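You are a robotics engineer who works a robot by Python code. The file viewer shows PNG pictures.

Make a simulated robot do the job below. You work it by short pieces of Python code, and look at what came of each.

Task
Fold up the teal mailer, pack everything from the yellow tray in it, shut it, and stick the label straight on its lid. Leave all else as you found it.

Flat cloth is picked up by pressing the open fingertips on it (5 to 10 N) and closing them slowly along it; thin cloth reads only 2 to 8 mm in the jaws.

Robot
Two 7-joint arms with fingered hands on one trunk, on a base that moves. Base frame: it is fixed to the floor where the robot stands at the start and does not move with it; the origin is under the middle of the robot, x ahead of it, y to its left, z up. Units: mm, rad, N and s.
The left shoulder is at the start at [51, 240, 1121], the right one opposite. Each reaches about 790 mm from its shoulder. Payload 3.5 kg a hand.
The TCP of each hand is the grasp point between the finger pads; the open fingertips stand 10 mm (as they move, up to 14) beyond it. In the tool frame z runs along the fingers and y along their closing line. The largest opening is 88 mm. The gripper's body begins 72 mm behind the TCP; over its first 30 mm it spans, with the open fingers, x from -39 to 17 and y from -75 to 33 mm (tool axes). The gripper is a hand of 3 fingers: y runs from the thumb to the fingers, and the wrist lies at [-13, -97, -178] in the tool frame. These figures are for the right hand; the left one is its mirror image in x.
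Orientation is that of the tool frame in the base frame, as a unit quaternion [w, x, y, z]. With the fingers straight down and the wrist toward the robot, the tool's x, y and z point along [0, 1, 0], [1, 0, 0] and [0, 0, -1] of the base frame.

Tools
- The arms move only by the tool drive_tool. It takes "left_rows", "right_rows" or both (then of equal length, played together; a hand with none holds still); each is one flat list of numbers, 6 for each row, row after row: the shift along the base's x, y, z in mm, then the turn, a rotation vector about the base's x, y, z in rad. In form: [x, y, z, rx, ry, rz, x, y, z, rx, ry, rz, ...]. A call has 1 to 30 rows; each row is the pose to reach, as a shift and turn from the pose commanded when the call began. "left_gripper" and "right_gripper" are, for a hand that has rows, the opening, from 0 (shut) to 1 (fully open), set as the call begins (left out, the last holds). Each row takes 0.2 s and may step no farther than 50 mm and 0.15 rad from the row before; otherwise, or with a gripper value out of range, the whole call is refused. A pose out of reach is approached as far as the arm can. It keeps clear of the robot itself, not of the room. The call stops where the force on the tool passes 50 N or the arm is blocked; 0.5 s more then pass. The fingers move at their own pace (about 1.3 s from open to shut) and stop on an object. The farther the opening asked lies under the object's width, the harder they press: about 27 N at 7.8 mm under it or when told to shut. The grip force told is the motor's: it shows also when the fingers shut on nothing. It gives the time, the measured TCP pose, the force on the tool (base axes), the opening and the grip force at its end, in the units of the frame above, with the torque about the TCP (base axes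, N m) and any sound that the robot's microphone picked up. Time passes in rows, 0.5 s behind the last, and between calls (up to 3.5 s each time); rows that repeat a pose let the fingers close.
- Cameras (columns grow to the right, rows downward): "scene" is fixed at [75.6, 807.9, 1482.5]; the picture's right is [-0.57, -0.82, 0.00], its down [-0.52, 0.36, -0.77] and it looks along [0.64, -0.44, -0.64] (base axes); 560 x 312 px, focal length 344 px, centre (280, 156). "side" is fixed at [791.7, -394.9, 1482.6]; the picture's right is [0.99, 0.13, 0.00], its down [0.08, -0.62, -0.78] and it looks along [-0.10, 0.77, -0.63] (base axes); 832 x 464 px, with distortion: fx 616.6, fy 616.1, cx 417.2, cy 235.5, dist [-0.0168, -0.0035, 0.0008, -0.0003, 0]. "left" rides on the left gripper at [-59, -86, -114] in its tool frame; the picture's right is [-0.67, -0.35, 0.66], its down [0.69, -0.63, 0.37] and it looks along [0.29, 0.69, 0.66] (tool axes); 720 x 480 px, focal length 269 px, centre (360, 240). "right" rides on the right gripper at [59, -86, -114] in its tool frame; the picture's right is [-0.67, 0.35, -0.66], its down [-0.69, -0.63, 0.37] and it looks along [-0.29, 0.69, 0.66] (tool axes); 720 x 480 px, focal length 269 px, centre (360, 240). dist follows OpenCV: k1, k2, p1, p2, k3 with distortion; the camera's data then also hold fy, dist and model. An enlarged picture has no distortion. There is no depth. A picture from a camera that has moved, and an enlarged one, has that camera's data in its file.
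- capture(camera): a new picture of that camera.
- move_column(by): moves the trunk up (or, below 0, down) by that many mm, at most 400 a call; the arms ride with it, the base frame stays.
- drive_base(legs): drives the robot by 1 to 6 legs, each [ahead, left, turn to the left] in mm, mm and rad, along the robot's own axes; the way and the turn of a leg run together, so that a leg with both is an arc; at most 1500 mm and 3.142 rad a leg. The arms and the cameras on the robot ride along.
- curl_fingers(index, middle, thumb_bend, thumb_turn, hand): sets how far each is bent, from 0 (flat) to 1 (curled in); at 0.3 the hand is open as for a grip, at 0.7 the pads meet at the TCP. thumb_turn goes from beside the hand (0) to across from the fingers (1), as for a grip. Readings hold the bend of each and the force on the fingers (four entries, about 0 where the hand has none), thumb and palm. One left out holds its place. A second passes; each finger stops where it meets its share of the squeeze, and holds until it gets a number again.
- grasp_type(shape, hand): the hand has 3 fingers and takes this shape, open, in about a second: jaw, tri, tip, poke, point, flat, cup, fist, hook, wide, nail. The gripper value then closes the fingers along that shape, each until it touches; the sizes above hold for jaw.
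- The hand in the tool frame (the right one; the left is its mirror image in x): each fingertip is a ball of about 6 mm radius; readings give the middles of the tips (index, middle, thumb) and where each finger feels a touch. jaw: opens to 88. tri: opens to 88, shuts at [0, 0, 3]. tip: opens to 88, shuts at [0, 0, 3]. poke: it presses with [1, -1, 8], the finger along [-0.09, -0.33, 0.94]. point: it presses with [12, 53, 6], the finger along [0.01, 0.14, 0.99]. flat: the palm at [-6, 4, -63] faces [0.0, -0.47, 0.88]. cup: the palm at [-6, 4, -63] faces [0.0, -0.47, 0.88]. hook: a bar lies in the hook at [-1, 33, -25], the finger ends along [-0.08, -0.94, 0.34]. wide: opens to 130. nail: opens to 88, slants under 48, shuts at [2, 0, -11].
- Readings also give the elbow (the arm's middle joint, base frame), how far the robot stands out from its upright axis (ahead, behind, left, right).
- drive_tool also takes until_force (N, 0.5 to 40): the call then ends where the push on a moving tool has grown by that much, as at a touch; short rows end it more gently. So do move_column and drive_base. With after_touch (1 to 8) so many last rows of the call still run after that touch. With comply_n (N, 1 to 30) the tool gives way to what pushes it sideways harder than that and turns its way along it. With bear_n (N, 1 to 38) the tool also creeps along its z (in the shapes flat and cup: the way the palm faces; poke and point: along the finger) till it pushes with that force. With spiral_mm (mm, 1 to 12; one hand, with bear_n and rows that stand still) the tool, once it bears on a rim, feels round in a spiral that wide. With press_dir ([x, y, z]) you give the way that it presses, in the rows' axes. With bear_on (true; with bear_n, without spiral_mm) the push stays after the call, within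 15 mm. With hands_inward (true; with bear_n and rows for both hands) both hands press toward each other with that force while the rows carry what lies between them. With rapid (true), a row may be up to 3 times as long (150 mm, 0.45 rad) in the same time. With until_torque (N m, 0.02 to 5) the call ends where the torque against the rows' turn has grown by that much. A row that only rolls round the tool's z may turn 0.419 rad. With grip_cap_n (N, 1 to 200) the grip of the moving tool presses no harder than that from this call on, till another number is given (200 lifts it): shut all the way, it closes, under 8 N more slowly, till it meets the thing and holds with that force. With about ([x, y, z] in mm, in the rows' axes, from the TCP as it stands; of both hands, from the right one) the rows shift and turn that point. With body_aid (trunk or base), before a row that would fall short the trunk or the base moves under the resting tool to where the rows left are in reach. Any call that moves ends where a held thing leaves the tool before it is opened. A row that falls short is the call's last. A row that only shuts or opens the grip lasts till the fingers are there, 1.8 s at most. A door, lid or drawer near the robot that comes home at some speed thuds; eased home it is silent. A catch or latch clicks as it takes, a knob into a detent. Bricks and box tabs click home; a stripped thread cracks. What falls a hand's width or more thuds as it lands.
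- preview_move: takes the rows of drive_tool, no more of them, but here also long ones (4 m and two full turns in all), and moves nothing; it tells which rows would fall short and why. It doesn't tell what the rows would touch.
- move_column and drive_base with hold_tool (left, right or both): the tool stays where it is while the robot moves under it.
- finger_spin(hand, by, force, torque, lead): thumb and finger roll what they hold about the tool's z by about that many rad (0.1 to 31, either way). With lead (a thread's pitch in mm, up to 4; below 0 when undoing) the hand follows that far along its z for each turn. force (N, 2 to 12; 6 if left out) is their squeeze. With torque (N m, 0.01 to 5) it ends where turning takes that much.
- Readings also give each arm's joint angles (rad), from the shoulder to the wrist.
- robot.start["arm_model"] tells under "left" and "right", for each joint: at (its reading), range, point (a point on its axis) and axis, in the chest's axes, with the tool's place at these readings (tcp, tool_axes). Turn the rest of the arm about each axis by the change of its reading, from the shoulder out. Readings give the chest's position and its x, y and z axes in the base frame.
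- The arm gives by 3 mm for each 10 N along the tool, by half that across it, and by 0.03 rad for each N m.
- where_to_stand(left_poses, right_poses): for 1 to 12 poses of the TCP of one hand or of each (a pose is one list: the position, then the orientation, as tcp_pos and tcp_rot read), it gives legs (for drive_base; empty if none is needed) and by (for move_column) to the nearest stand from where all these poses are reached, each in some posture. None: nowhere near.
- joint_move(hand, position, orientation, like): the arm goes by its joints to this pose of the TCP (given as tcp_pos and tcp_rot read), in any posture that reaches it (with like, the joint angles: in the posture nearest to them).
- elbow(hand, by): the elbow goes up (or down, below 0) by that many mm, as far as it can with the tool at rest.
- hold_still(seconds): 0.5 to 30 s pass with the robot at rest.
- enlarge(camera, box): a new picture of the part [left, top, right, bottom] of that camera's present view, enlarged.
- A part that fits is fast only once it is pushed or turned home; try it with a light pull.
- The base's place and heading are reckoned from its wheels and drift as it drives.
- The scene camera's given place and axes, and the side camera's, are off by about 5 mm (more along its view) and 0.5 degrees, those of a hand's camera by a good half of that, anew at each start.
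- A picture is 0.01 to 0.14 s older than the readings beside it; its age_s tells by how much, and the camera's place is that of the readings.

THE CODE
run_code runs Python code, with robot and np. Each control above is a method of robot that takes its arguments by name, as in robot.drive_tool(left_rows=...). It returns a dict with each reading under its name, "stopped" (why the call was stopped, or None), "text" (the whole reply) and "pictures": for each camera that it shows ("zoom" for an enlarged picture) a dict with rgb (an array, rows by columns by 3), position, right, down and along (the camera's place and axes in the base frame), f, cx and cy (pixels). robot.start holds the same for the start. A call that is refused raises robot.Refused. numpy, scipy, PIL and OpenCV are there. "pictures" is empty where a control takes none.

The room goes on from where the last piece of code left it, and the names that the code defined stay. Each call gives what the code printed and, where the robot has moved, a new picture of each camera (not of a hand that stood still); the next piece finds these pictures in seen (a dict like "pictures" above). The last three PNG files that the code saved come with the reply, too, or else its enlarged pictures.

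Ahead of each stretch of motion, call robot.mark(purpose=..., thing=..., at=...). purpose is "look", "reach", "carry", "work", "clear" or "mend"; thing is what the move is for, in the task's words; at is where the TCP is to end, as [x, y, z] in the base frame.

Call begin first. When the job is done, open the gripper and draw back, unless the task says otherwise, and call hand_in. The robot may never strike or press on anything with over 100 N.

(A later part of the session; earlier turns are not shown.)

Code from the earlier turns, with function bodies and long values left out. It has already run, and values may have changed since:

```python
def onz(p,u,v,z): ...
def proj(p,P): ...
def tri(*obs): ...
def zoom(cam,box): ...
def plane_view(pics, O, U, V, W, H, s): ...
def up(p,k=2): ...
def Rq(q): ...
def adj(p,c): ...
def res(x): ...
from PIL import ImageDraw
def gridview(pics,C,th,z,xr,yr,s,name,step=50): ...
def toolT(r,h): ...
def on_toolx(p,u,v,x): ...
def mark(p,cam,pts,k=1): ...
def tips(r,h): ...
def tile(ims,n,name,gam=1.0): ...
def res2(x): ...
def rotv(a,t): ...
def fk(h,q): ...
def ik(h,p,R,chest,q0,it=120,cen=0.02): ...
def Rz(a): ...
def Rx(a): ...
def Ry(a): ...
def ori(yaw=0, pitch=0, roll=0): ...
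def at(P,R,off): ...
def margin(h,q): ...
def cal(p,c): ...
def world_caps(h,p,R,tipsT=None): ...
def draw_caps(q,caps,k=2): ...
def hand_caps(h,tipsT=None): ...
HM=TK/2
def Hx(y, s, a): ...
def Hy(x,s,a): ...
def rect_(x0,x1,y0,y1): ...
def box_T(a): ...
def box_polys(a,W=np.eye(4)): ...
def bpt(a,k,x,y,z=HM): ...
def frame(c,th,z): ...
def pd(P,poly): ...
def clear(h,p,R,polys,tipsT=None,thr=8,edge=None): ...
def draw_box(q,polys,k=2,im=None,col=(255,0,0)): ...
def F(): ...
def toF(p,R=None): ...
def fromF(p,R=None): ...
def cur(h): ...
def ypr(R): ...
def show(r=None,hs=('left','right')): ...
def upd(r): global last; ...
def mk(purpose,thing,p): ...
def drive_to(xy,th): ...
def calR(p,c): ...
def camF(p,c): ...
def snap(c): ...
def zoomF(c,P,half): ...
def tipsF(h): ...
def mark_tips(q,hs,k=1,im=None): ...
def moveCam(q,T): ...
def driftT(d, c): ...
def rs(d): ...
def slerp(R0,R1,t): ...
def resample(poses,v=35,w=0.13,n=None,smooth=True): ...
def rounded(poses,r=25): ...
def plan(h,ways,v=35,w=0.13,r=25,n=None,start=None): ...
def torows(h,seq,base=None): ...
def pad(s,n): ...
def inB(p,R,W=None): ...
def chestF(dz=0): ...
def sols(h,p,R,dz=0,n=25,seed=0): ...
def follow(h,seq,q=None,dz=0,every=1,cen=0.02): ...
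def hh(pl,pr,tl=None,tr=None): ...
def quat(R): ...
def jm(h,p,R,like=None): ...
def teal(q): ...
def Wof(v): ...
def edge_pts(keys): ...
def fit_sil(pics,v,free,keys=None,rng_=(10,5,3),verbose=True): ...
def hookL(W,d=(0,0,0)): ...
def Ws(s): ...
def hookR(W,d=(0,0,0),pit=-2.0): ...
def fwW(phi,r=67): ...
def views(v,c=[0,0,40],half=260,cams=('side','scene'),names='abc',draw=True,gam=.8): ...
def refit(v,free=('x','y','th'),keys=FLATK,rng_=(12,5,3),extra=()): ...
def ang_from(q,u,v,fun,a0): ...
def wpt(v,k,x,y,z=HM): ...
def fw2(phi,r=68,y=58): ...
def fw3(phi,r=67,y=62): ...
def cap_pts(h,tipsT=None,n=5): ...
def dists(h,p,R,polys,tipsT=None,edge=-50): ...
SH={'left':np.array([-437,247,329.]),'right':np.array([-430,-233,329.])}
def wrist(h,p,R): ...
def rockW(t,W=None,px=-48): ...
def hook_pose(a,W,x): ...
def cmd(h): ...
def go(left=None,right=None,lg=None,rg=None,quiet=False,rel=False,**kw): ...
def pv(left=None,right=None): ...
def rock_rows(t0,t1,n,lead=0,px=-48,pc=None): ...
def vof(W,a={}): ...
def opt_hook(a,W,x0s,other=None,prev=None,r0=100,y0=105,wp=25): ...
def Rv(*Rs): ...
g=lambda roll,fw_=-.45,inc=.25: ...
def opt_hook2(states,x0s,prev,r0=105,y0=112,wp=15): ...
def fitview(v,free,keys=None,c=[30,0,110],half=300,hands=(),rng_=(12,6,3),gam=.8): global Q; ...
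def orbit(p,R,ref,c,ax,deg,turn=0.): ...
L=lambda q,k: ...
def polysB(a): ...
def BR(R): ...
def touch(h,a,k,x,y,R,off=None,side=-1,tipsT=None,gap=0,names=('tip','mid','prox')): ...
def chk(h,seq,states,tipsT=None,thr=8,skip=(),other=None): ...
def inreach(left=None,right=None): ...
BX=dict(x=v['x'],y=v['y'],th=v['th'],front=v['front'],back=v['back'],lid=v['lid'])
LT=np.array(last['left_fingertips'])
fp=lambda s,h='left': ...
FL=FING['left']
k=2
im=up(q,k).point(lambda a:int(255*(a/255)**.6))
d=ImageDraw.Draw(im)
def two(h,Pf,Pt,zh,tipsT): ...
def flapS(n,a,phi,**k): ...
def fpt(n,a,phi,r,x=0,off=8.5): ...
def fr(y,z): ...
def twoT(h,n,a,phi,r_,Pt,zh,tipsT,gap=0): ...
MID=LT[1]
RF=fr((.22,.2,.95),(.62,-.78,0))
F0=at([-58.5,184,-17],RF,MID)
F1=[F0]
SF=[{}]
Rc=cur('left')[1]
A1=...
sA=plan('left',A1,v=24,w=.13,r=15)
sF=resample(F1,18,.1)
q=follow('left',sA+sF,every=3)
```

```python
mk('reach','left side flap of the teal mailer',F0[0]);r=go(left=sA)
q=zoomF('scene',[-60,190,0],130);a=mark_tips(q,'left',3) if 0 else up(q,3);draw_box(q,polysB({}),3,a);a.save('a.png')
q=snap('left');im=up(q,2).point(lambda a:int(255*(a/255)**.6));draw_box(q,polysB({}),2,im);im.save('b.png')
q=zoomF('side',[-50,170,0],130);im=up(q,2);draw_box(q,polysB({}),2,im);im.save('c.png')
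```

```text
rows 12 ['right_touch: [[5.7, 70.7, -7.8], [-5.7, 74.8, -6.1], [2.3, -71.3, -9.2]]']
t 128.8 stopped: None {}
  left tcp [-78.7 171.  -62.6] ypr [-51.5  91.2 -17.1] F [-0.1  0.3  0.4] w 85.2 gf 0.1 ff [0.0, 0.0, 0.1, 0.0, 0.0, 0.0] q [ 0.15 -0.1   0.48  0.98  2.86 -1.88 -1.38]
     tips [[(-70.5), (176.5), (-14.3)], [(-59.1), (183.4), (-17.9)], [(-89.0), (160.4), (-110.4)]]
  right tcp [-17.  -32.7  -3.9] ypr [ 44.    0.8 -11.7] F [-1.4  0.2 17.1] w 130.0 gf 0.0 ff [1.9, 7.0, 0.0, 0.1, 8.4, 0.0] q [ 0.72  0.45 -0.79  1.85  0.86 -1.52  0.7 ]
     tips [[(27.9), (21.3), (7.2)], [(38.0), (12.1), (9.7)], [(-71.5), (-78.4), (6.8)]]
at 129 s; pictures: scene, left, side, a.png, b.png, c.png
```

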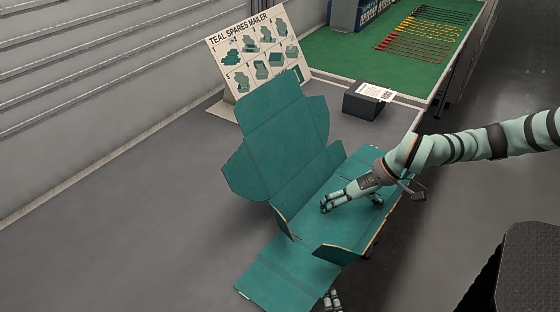

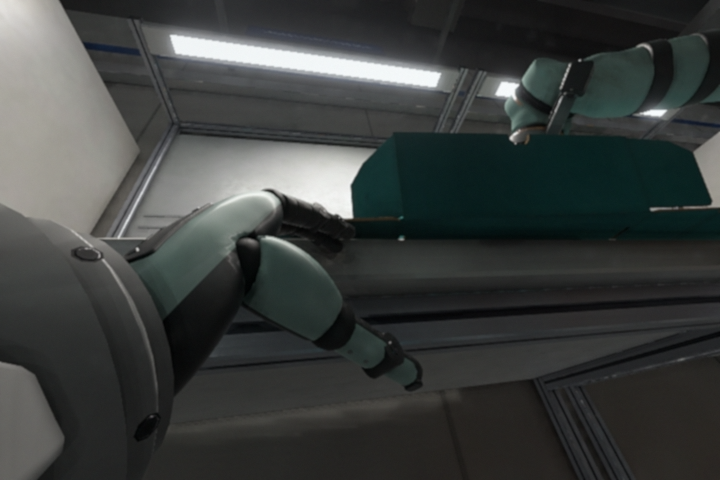

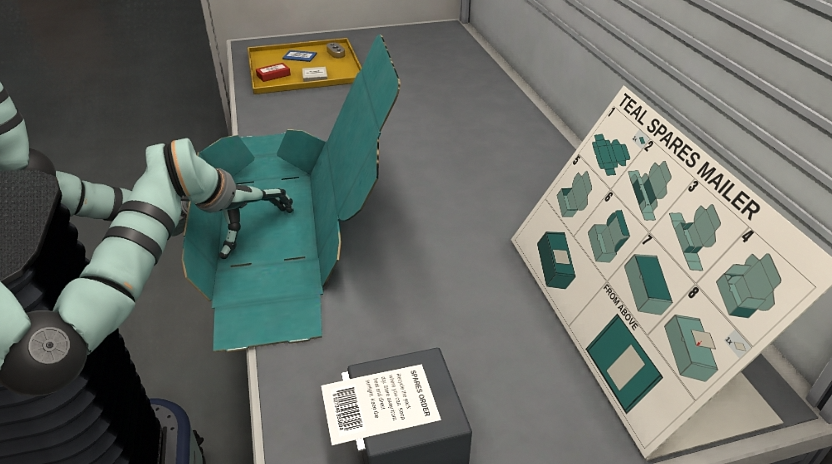

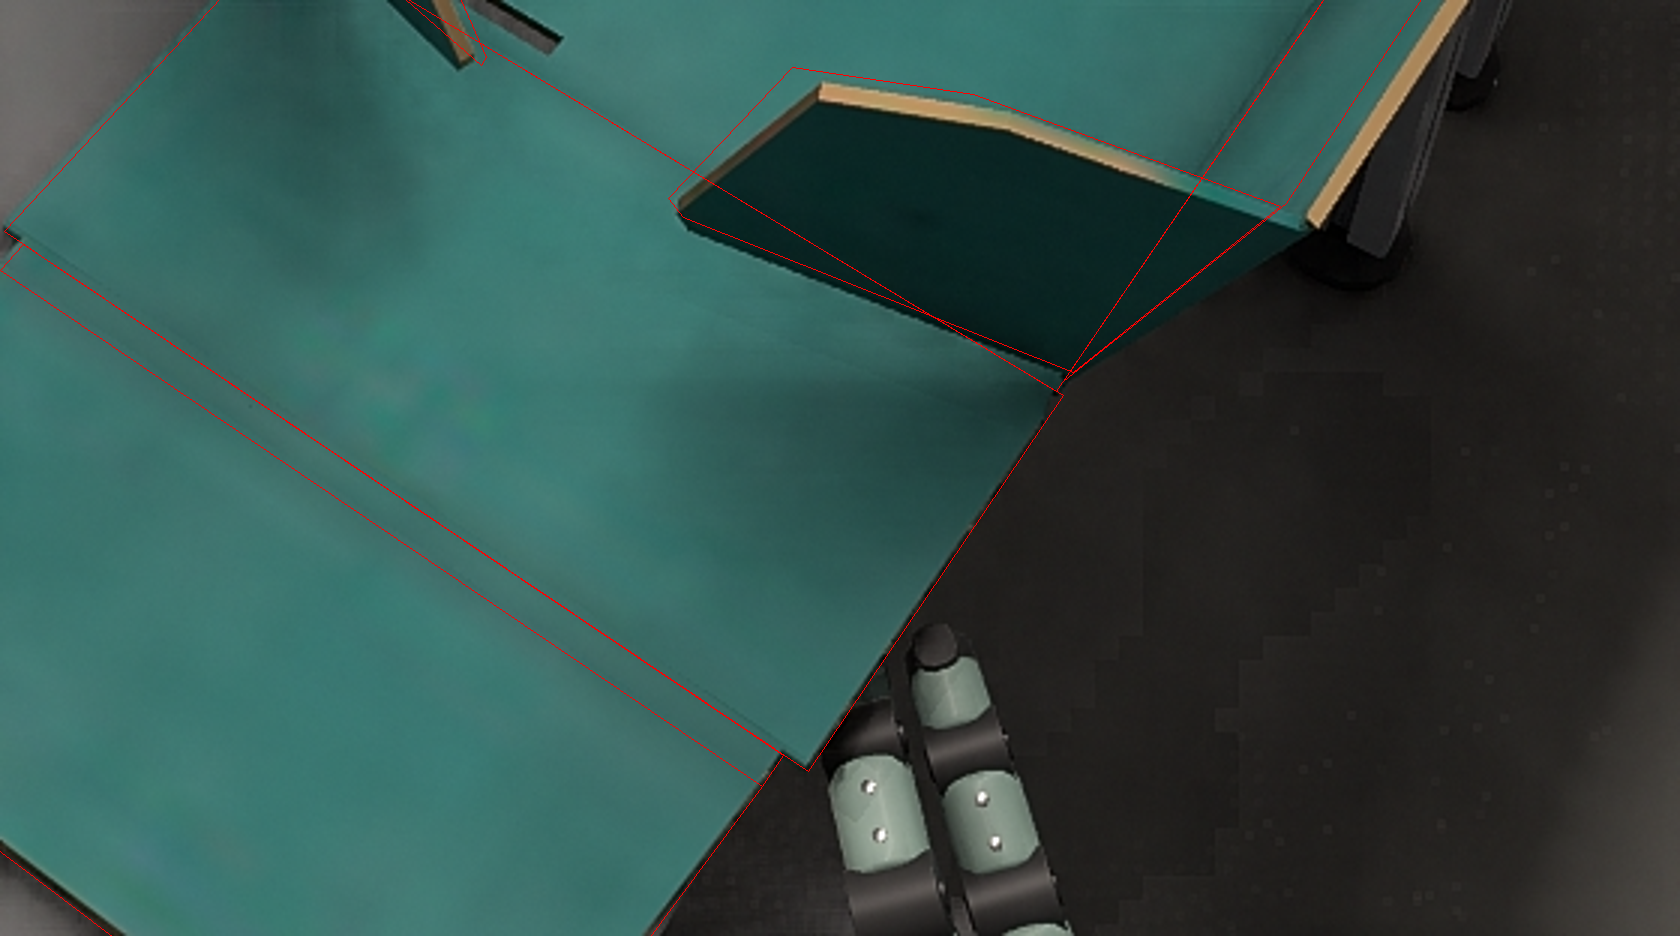

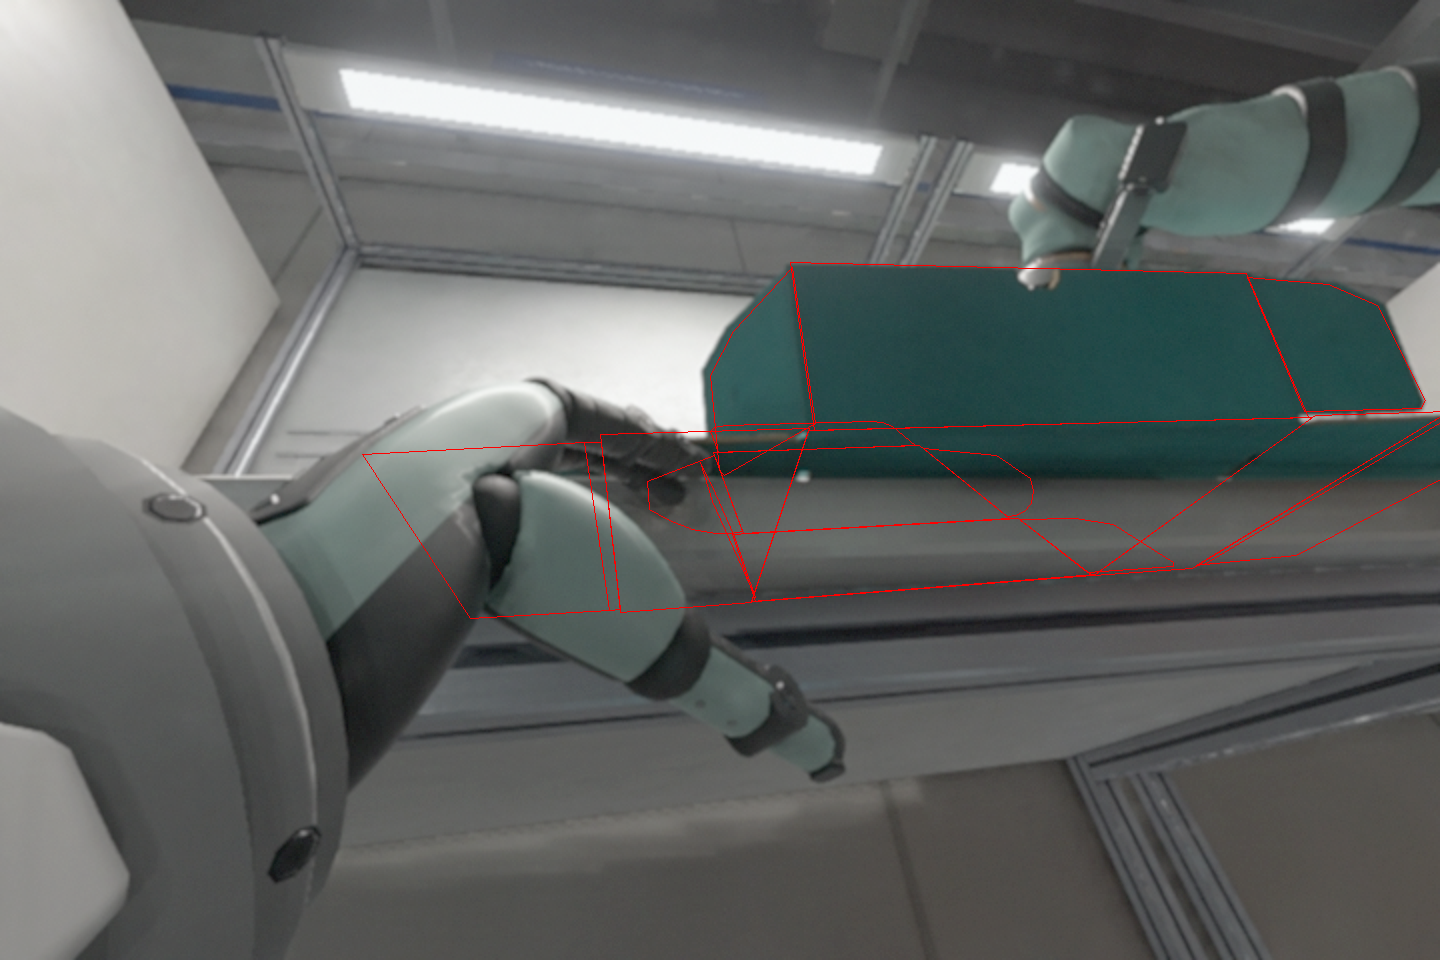

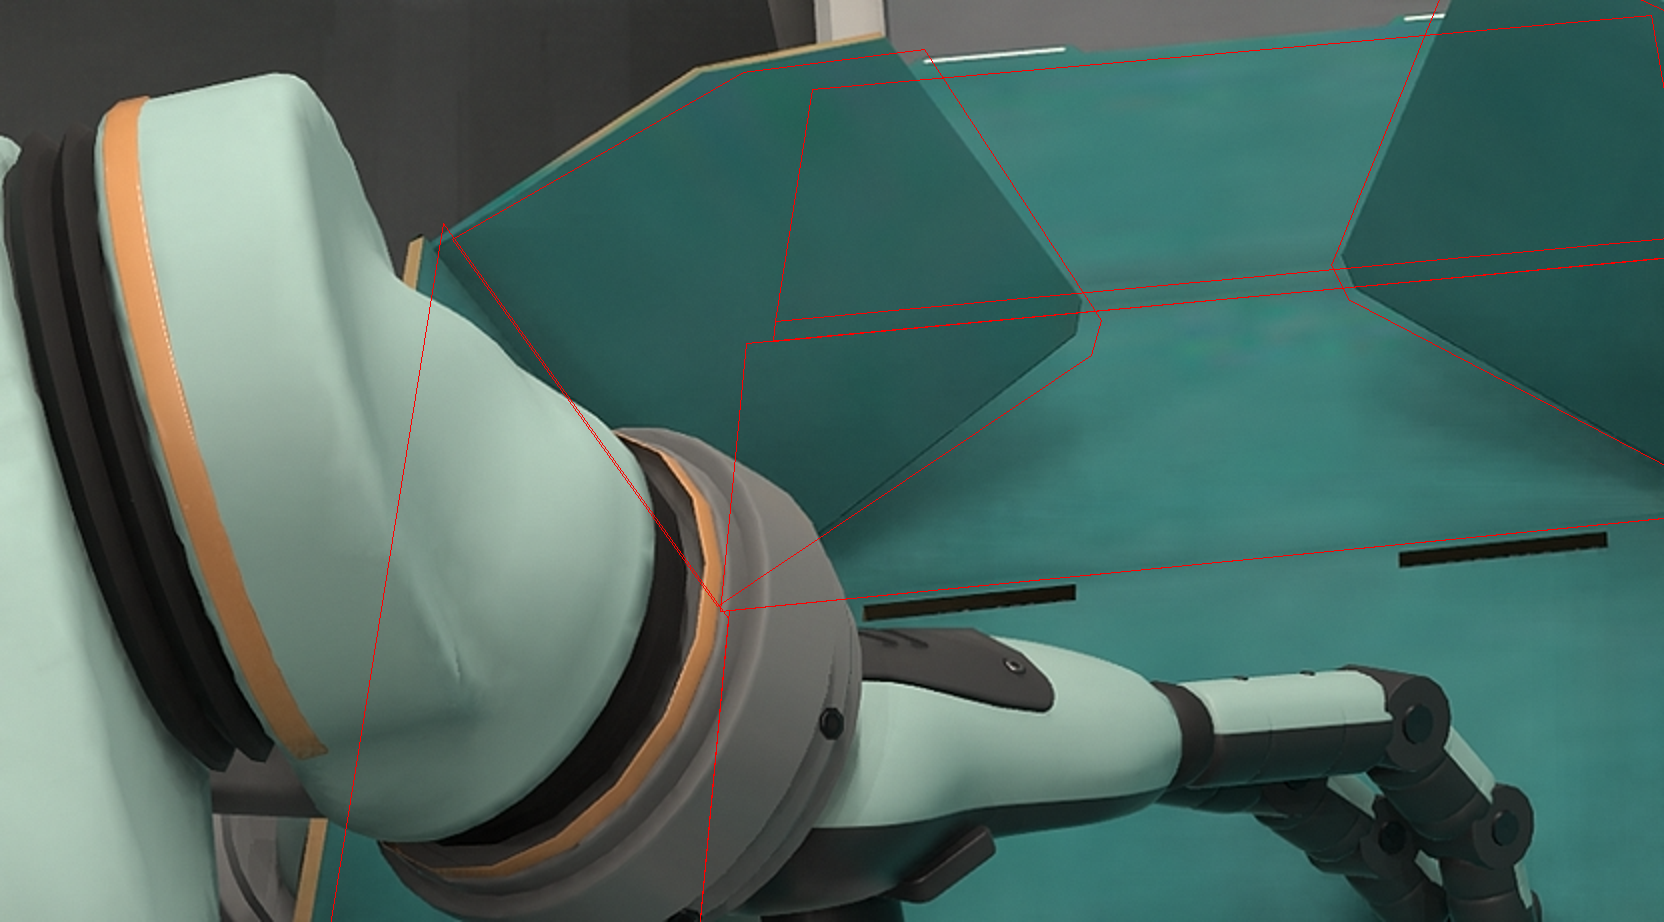

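```python
BX.update(front=66.5,eFL=64)
F1=F1[:6];SF=SF[:6]
F1[5]=touch('left',flapS('L',60,0),'inL',-55,120.3+124,BR(fr((.64,.28,.72),(.4,-.91,0))),tipsT=LT)
for a,phi,r_,Pt,fw,zh in((73,0,127,(-124,140,57),62,(.35,-.93,0)),(82,0,129,(-120,110,57),62,(.35,-.93,0))):
    e=max(67,90-max(0,(88-a))*.7);st=flapS('L',a,phi,front=fw,eFL=e,eBL=e);F1.append(twoT('left','L',a,phi,r_,Pt,zh,LT));SF.append(st)
chk('left',F1[4:],SF[4:],LT,8)
s=resample([cur('left')]+F1[1:3],10,.1)+resample(rounded(F1[2:],12),19,.1)
if inreach(s):
    mk('work','left side flap of the teal mailer',s[-1][0]);r=go(left=s)
    v=fitview({**BX,**SF[-1],'back':60},['outL','inL','front','back'],['outL','inL','front','eFR','back','lid','tuck','dustR','eBR'],c=[0,80,70],half=260,hands=('left',),rng_=(10,5,3))
```

```text
0 [-70. 207.  35.] [-67.3  91.4 -34.9] {'inL:tip0': -0.1} 
1 [-76. 193.  69.] [-70.4  89.9 -44.1] {'inL:tip0': -0.0} 
2 [-78. 167.  89.] [-73.5  91.4 -49.7] {'inL:tip0': -0.1, 'inL:tip1': 5.9} 
3 [-82. 143.  93.] [-73.3  99.7 -42.8] {'inL:tip0': -0.2, 'front:ttip': 3.3, 'inL:tip1': 4.5, 'eFL:ttip': 5.3} 
preview 14 ['every row is in reach']
rows 14 ['left_touch: [[-4.2, 39.8, 8.5], -, -]', 'right_touch: [[7.3, 71.0, -7.9], [-5.9, 74.4, -6.3], [2.6, -70.8, -9.7]]']
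t 132.1 stopped: None {}
  left tcp [-85.6 141.8  93.3] ypr [-73.3 100.  -42.5] F [-0.1  0.9  0.1] w 84.3 gf 0.0 ff [0.8, 0.0, 0.0, 0.1, 0.0, 0.0] q [-0.11 -0.06  0.12  1.78  2.57 -1.1  -0.83]
     tips [[(-63.6), (151.8), (126.5)], [(-48.8), (158.2), (123.6)], [(-114.5), (123.1), (57.0)]]
  right tcp [-16.6 -32.7  -4.8] ypr [ 43.8   0.7 -11.7] F [ 1.8 -0.8 16.7] w 129.7 gf 0.1 ff [2.9, 6.5, 0.1, 0.0, 8.0, 0.0] q [ 0.72  0.45 -0.79  1.84  0.86 -1.53  0.7 ]
     tips [[(27.9), (21.8), (6.7)], [(38.6), (11.8), (8.7)], [(-71.2), (-78.2), (6.0)]]
{'outL': 77.02, 'inL': 15.98, 'front': 64.96, 'back': 58.41} med 1.04 {'outL': 68, 'inL': 75, 'front': 67, 'eFR': 13, 'lid': 33, 'tuck': 47, 'dustR': 54, 'eBR': 12, 'back': 17}
at 132 s; pictures: scene, left, side, a.png, b.png, c.png
```

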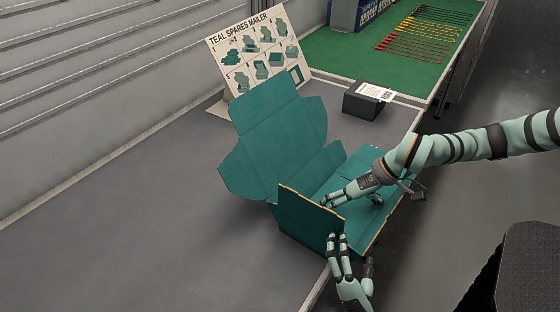

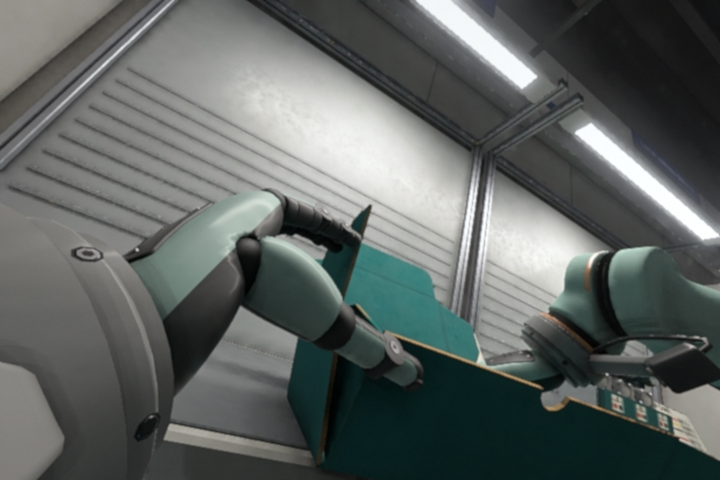

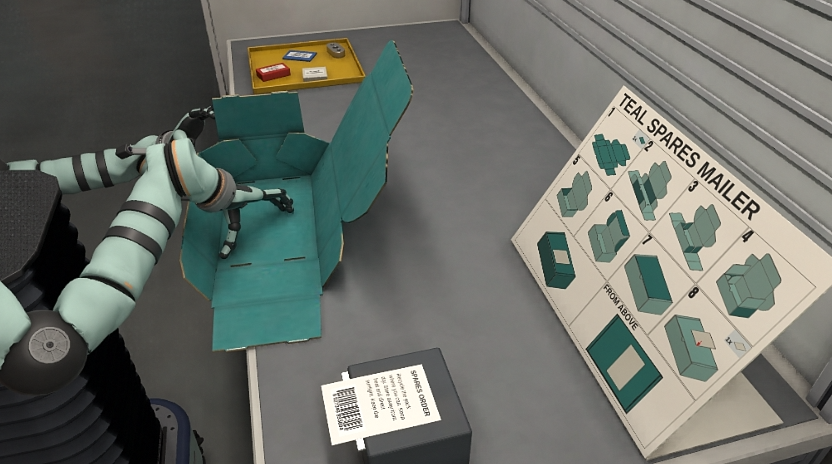

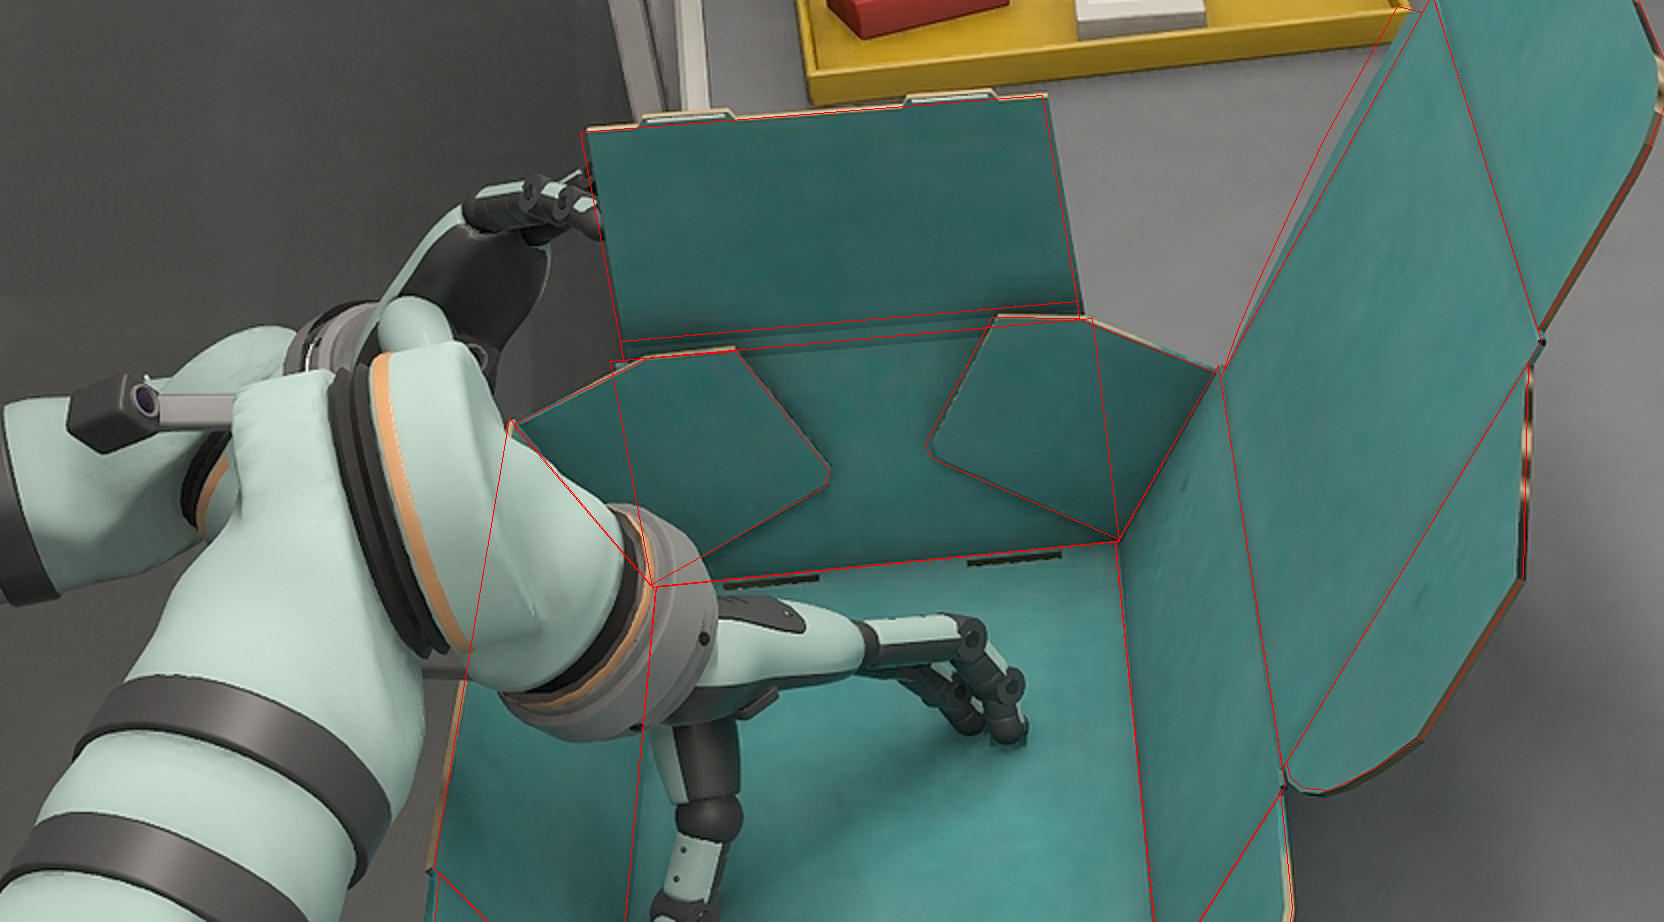

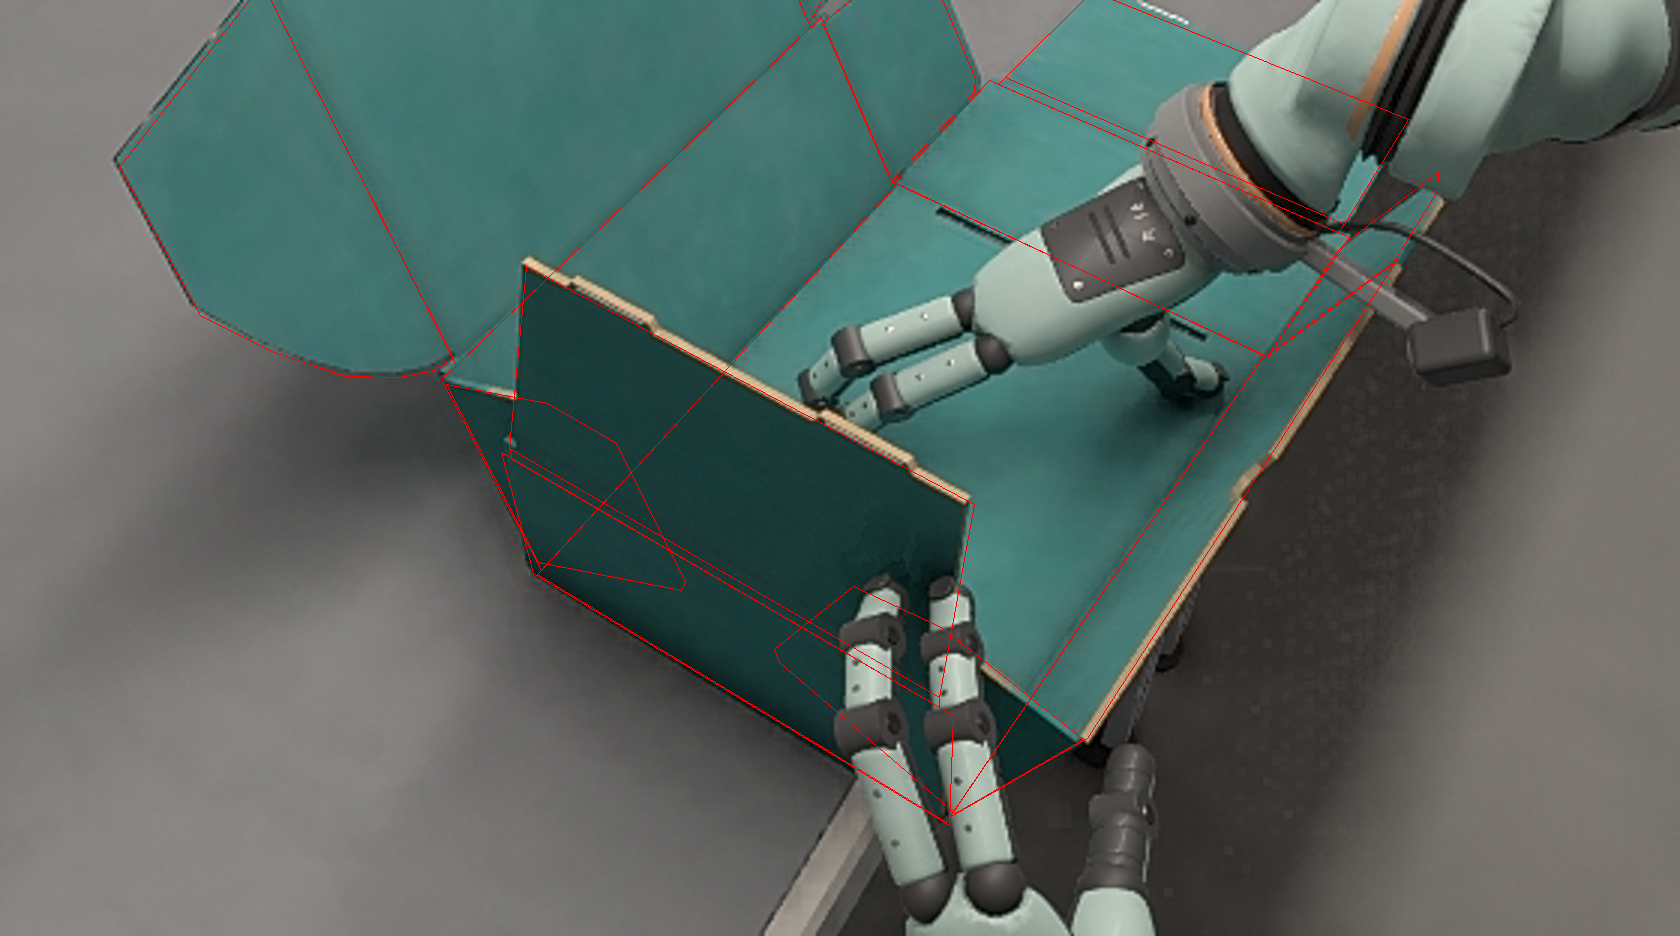

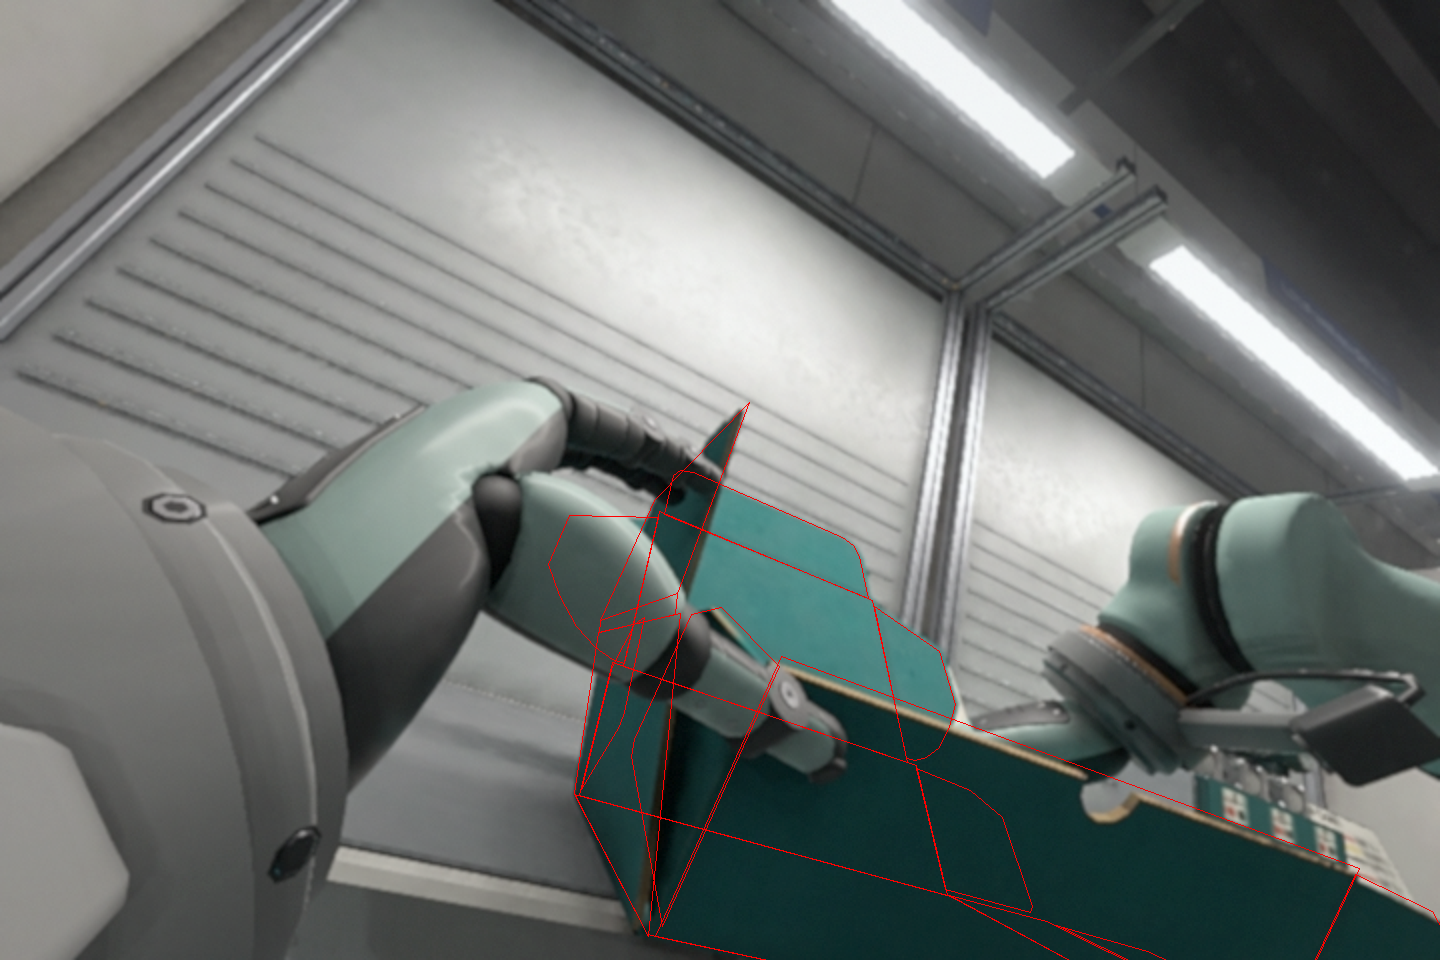

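```python
BX.update(back=58.4)
F2=[];S2=[]
for a,phi,r_,Pt,fw,zh in((86,3,131,(-104,100,58),73,(.35,-.93,0)),(90,8,132,(-89,95,58),86,(.35,-.93,-.05)),(90,20,133,(-87.7,94,57),88,(.33,-.92,-.15)),(90,35,134,(-87.7,94,57),88,(.3,-.9,-.3)),(90,50,135,(-87.7,94,56),88,(.25,-.8,-.5)),(90,62,135,(-87.7,94,55),88,(.2,-.72,-.67))):
    st=flapS('L',a,phi,front=fw,eFL=90,eBL=90);F2.append(twoT('left','L',a,phi,r_,Pt,zh,LT));S2.append(st)
chk('left',F2,S2,LT,6)
s=resample([cur('left')]+F2,10,.09)
if inreach(s):
    mk('work','left inner wall of the teal mailer',s[-1][0]);r=go(left=s)
    v=fitview({**BX,**S2[-1]},['outL','inL','front','back'],['outL','inL','front','eFR','back','lid','tuck','dustR','eBR'],c=[0,80,70],half=220,hands=('left',),rng_=(10,5,3))
```

```text
0 [-69. 131.  96.] [-73.3  99.4 -40. ] {'inL:tip0': -0.2, 'front:ttip': 0.7, 'inL:tip1': 3.5} 
1 [-53. 120.  97.] [-71.1  92.6 -38.8] {'front:ttip': -0.6, 'inL:tip0': -0.2, 'inL:tip1': 2.5, 'front:thumb': 5.0} 
2 [-51. 114.  97.] [-67.6  84.3 -37.3] {'inL:tip0': -0.1, 'front:ttip': 0.2, 'inL:tip1': 1.4, 'front:thumb': 5.2} 
3 [-48. 106.  95.] [-61.9  71.7 -36.9] {'inL:tip1': -0.2, 'inL:tip0': 0.0, 'front:ttip': 0.2, 'front:thumb': 4.4} 
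4 [-46. 100.  92.] [-53.1  58.5 -33.7] {'inL:tip1': -0.0, 'front:ttip': 0.2, 'inL:tip0': 1.3, 'front:thumb': 4.1, 'eFL:thumb': 5.9} 
5 [-44.  96.  88.] [-46.4  48.6 -30.5] {'inL:tip1': -0.1, 'front:ttip': 0.2, 'inL:tip0': 2.4, 'front:thumb': 3.8, 'eFL:thumb': 5.8} 
preview 12 ['every row is in reach']
rows 12 ['left_touch: [[-4.5, 48.3, 6.2], [9.8, 50.7, 7.4], [2.4, -45.8, 2.4]]', 'right_touch: [[5.8, 70.7, -7.7], [-6.4, 74.8, -6.2], [1.8, -70.7, -9.5]]']
t 135.0 stopped: None {}
  left tcp [-44.1  97.7  88.6] ypr [-46.6  49.1 -30.4] F [-2.9  2.   0.2] w 79.8 gf 0.1 ff [0.7, 2.6, 0.1, 0.0, 3.2, 0.0] q [ 0.13  0.57 -0.29  2.05  1.43 -0.52 -0.02]
     tips [[(-10.1), (81.9), (122.6)], [(-0.2), (89.8), (115.3)], [(-80.2), (107.7), (55.4)]]
  right tcp [-16.8 -32.3  -4.8] ypr [ 43.8   0.6 -11.6] F [ 1.6 -0.8 17. ] w 129.5 gf 0.1 ff [3.2, 6.0, 0.0, 0.1, 7.8, 0.0] q [ 0.72  0.45 -0.79  1.84  0.87 -1.53  0.7 ]
     tips [[(28.1), (21.7), (6.0)], [(38.4), (12.2), (8.6)], [(-70.4), (-78.9), (6.6)]]
{'outL': 78.86, 'inL': 41.2, 'front': 83.31, 'back': 58.07} med 0.97 {'outL': 71, 'inL': 36, 'front': 64, 'lid': 23, 'dustR': 45, 'eBR': 4, 'eFR': 24, 'back': 13, 'tuck': 53}
at 137 s; pictures: scene, left, side, a.png, b.png, c.png
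```

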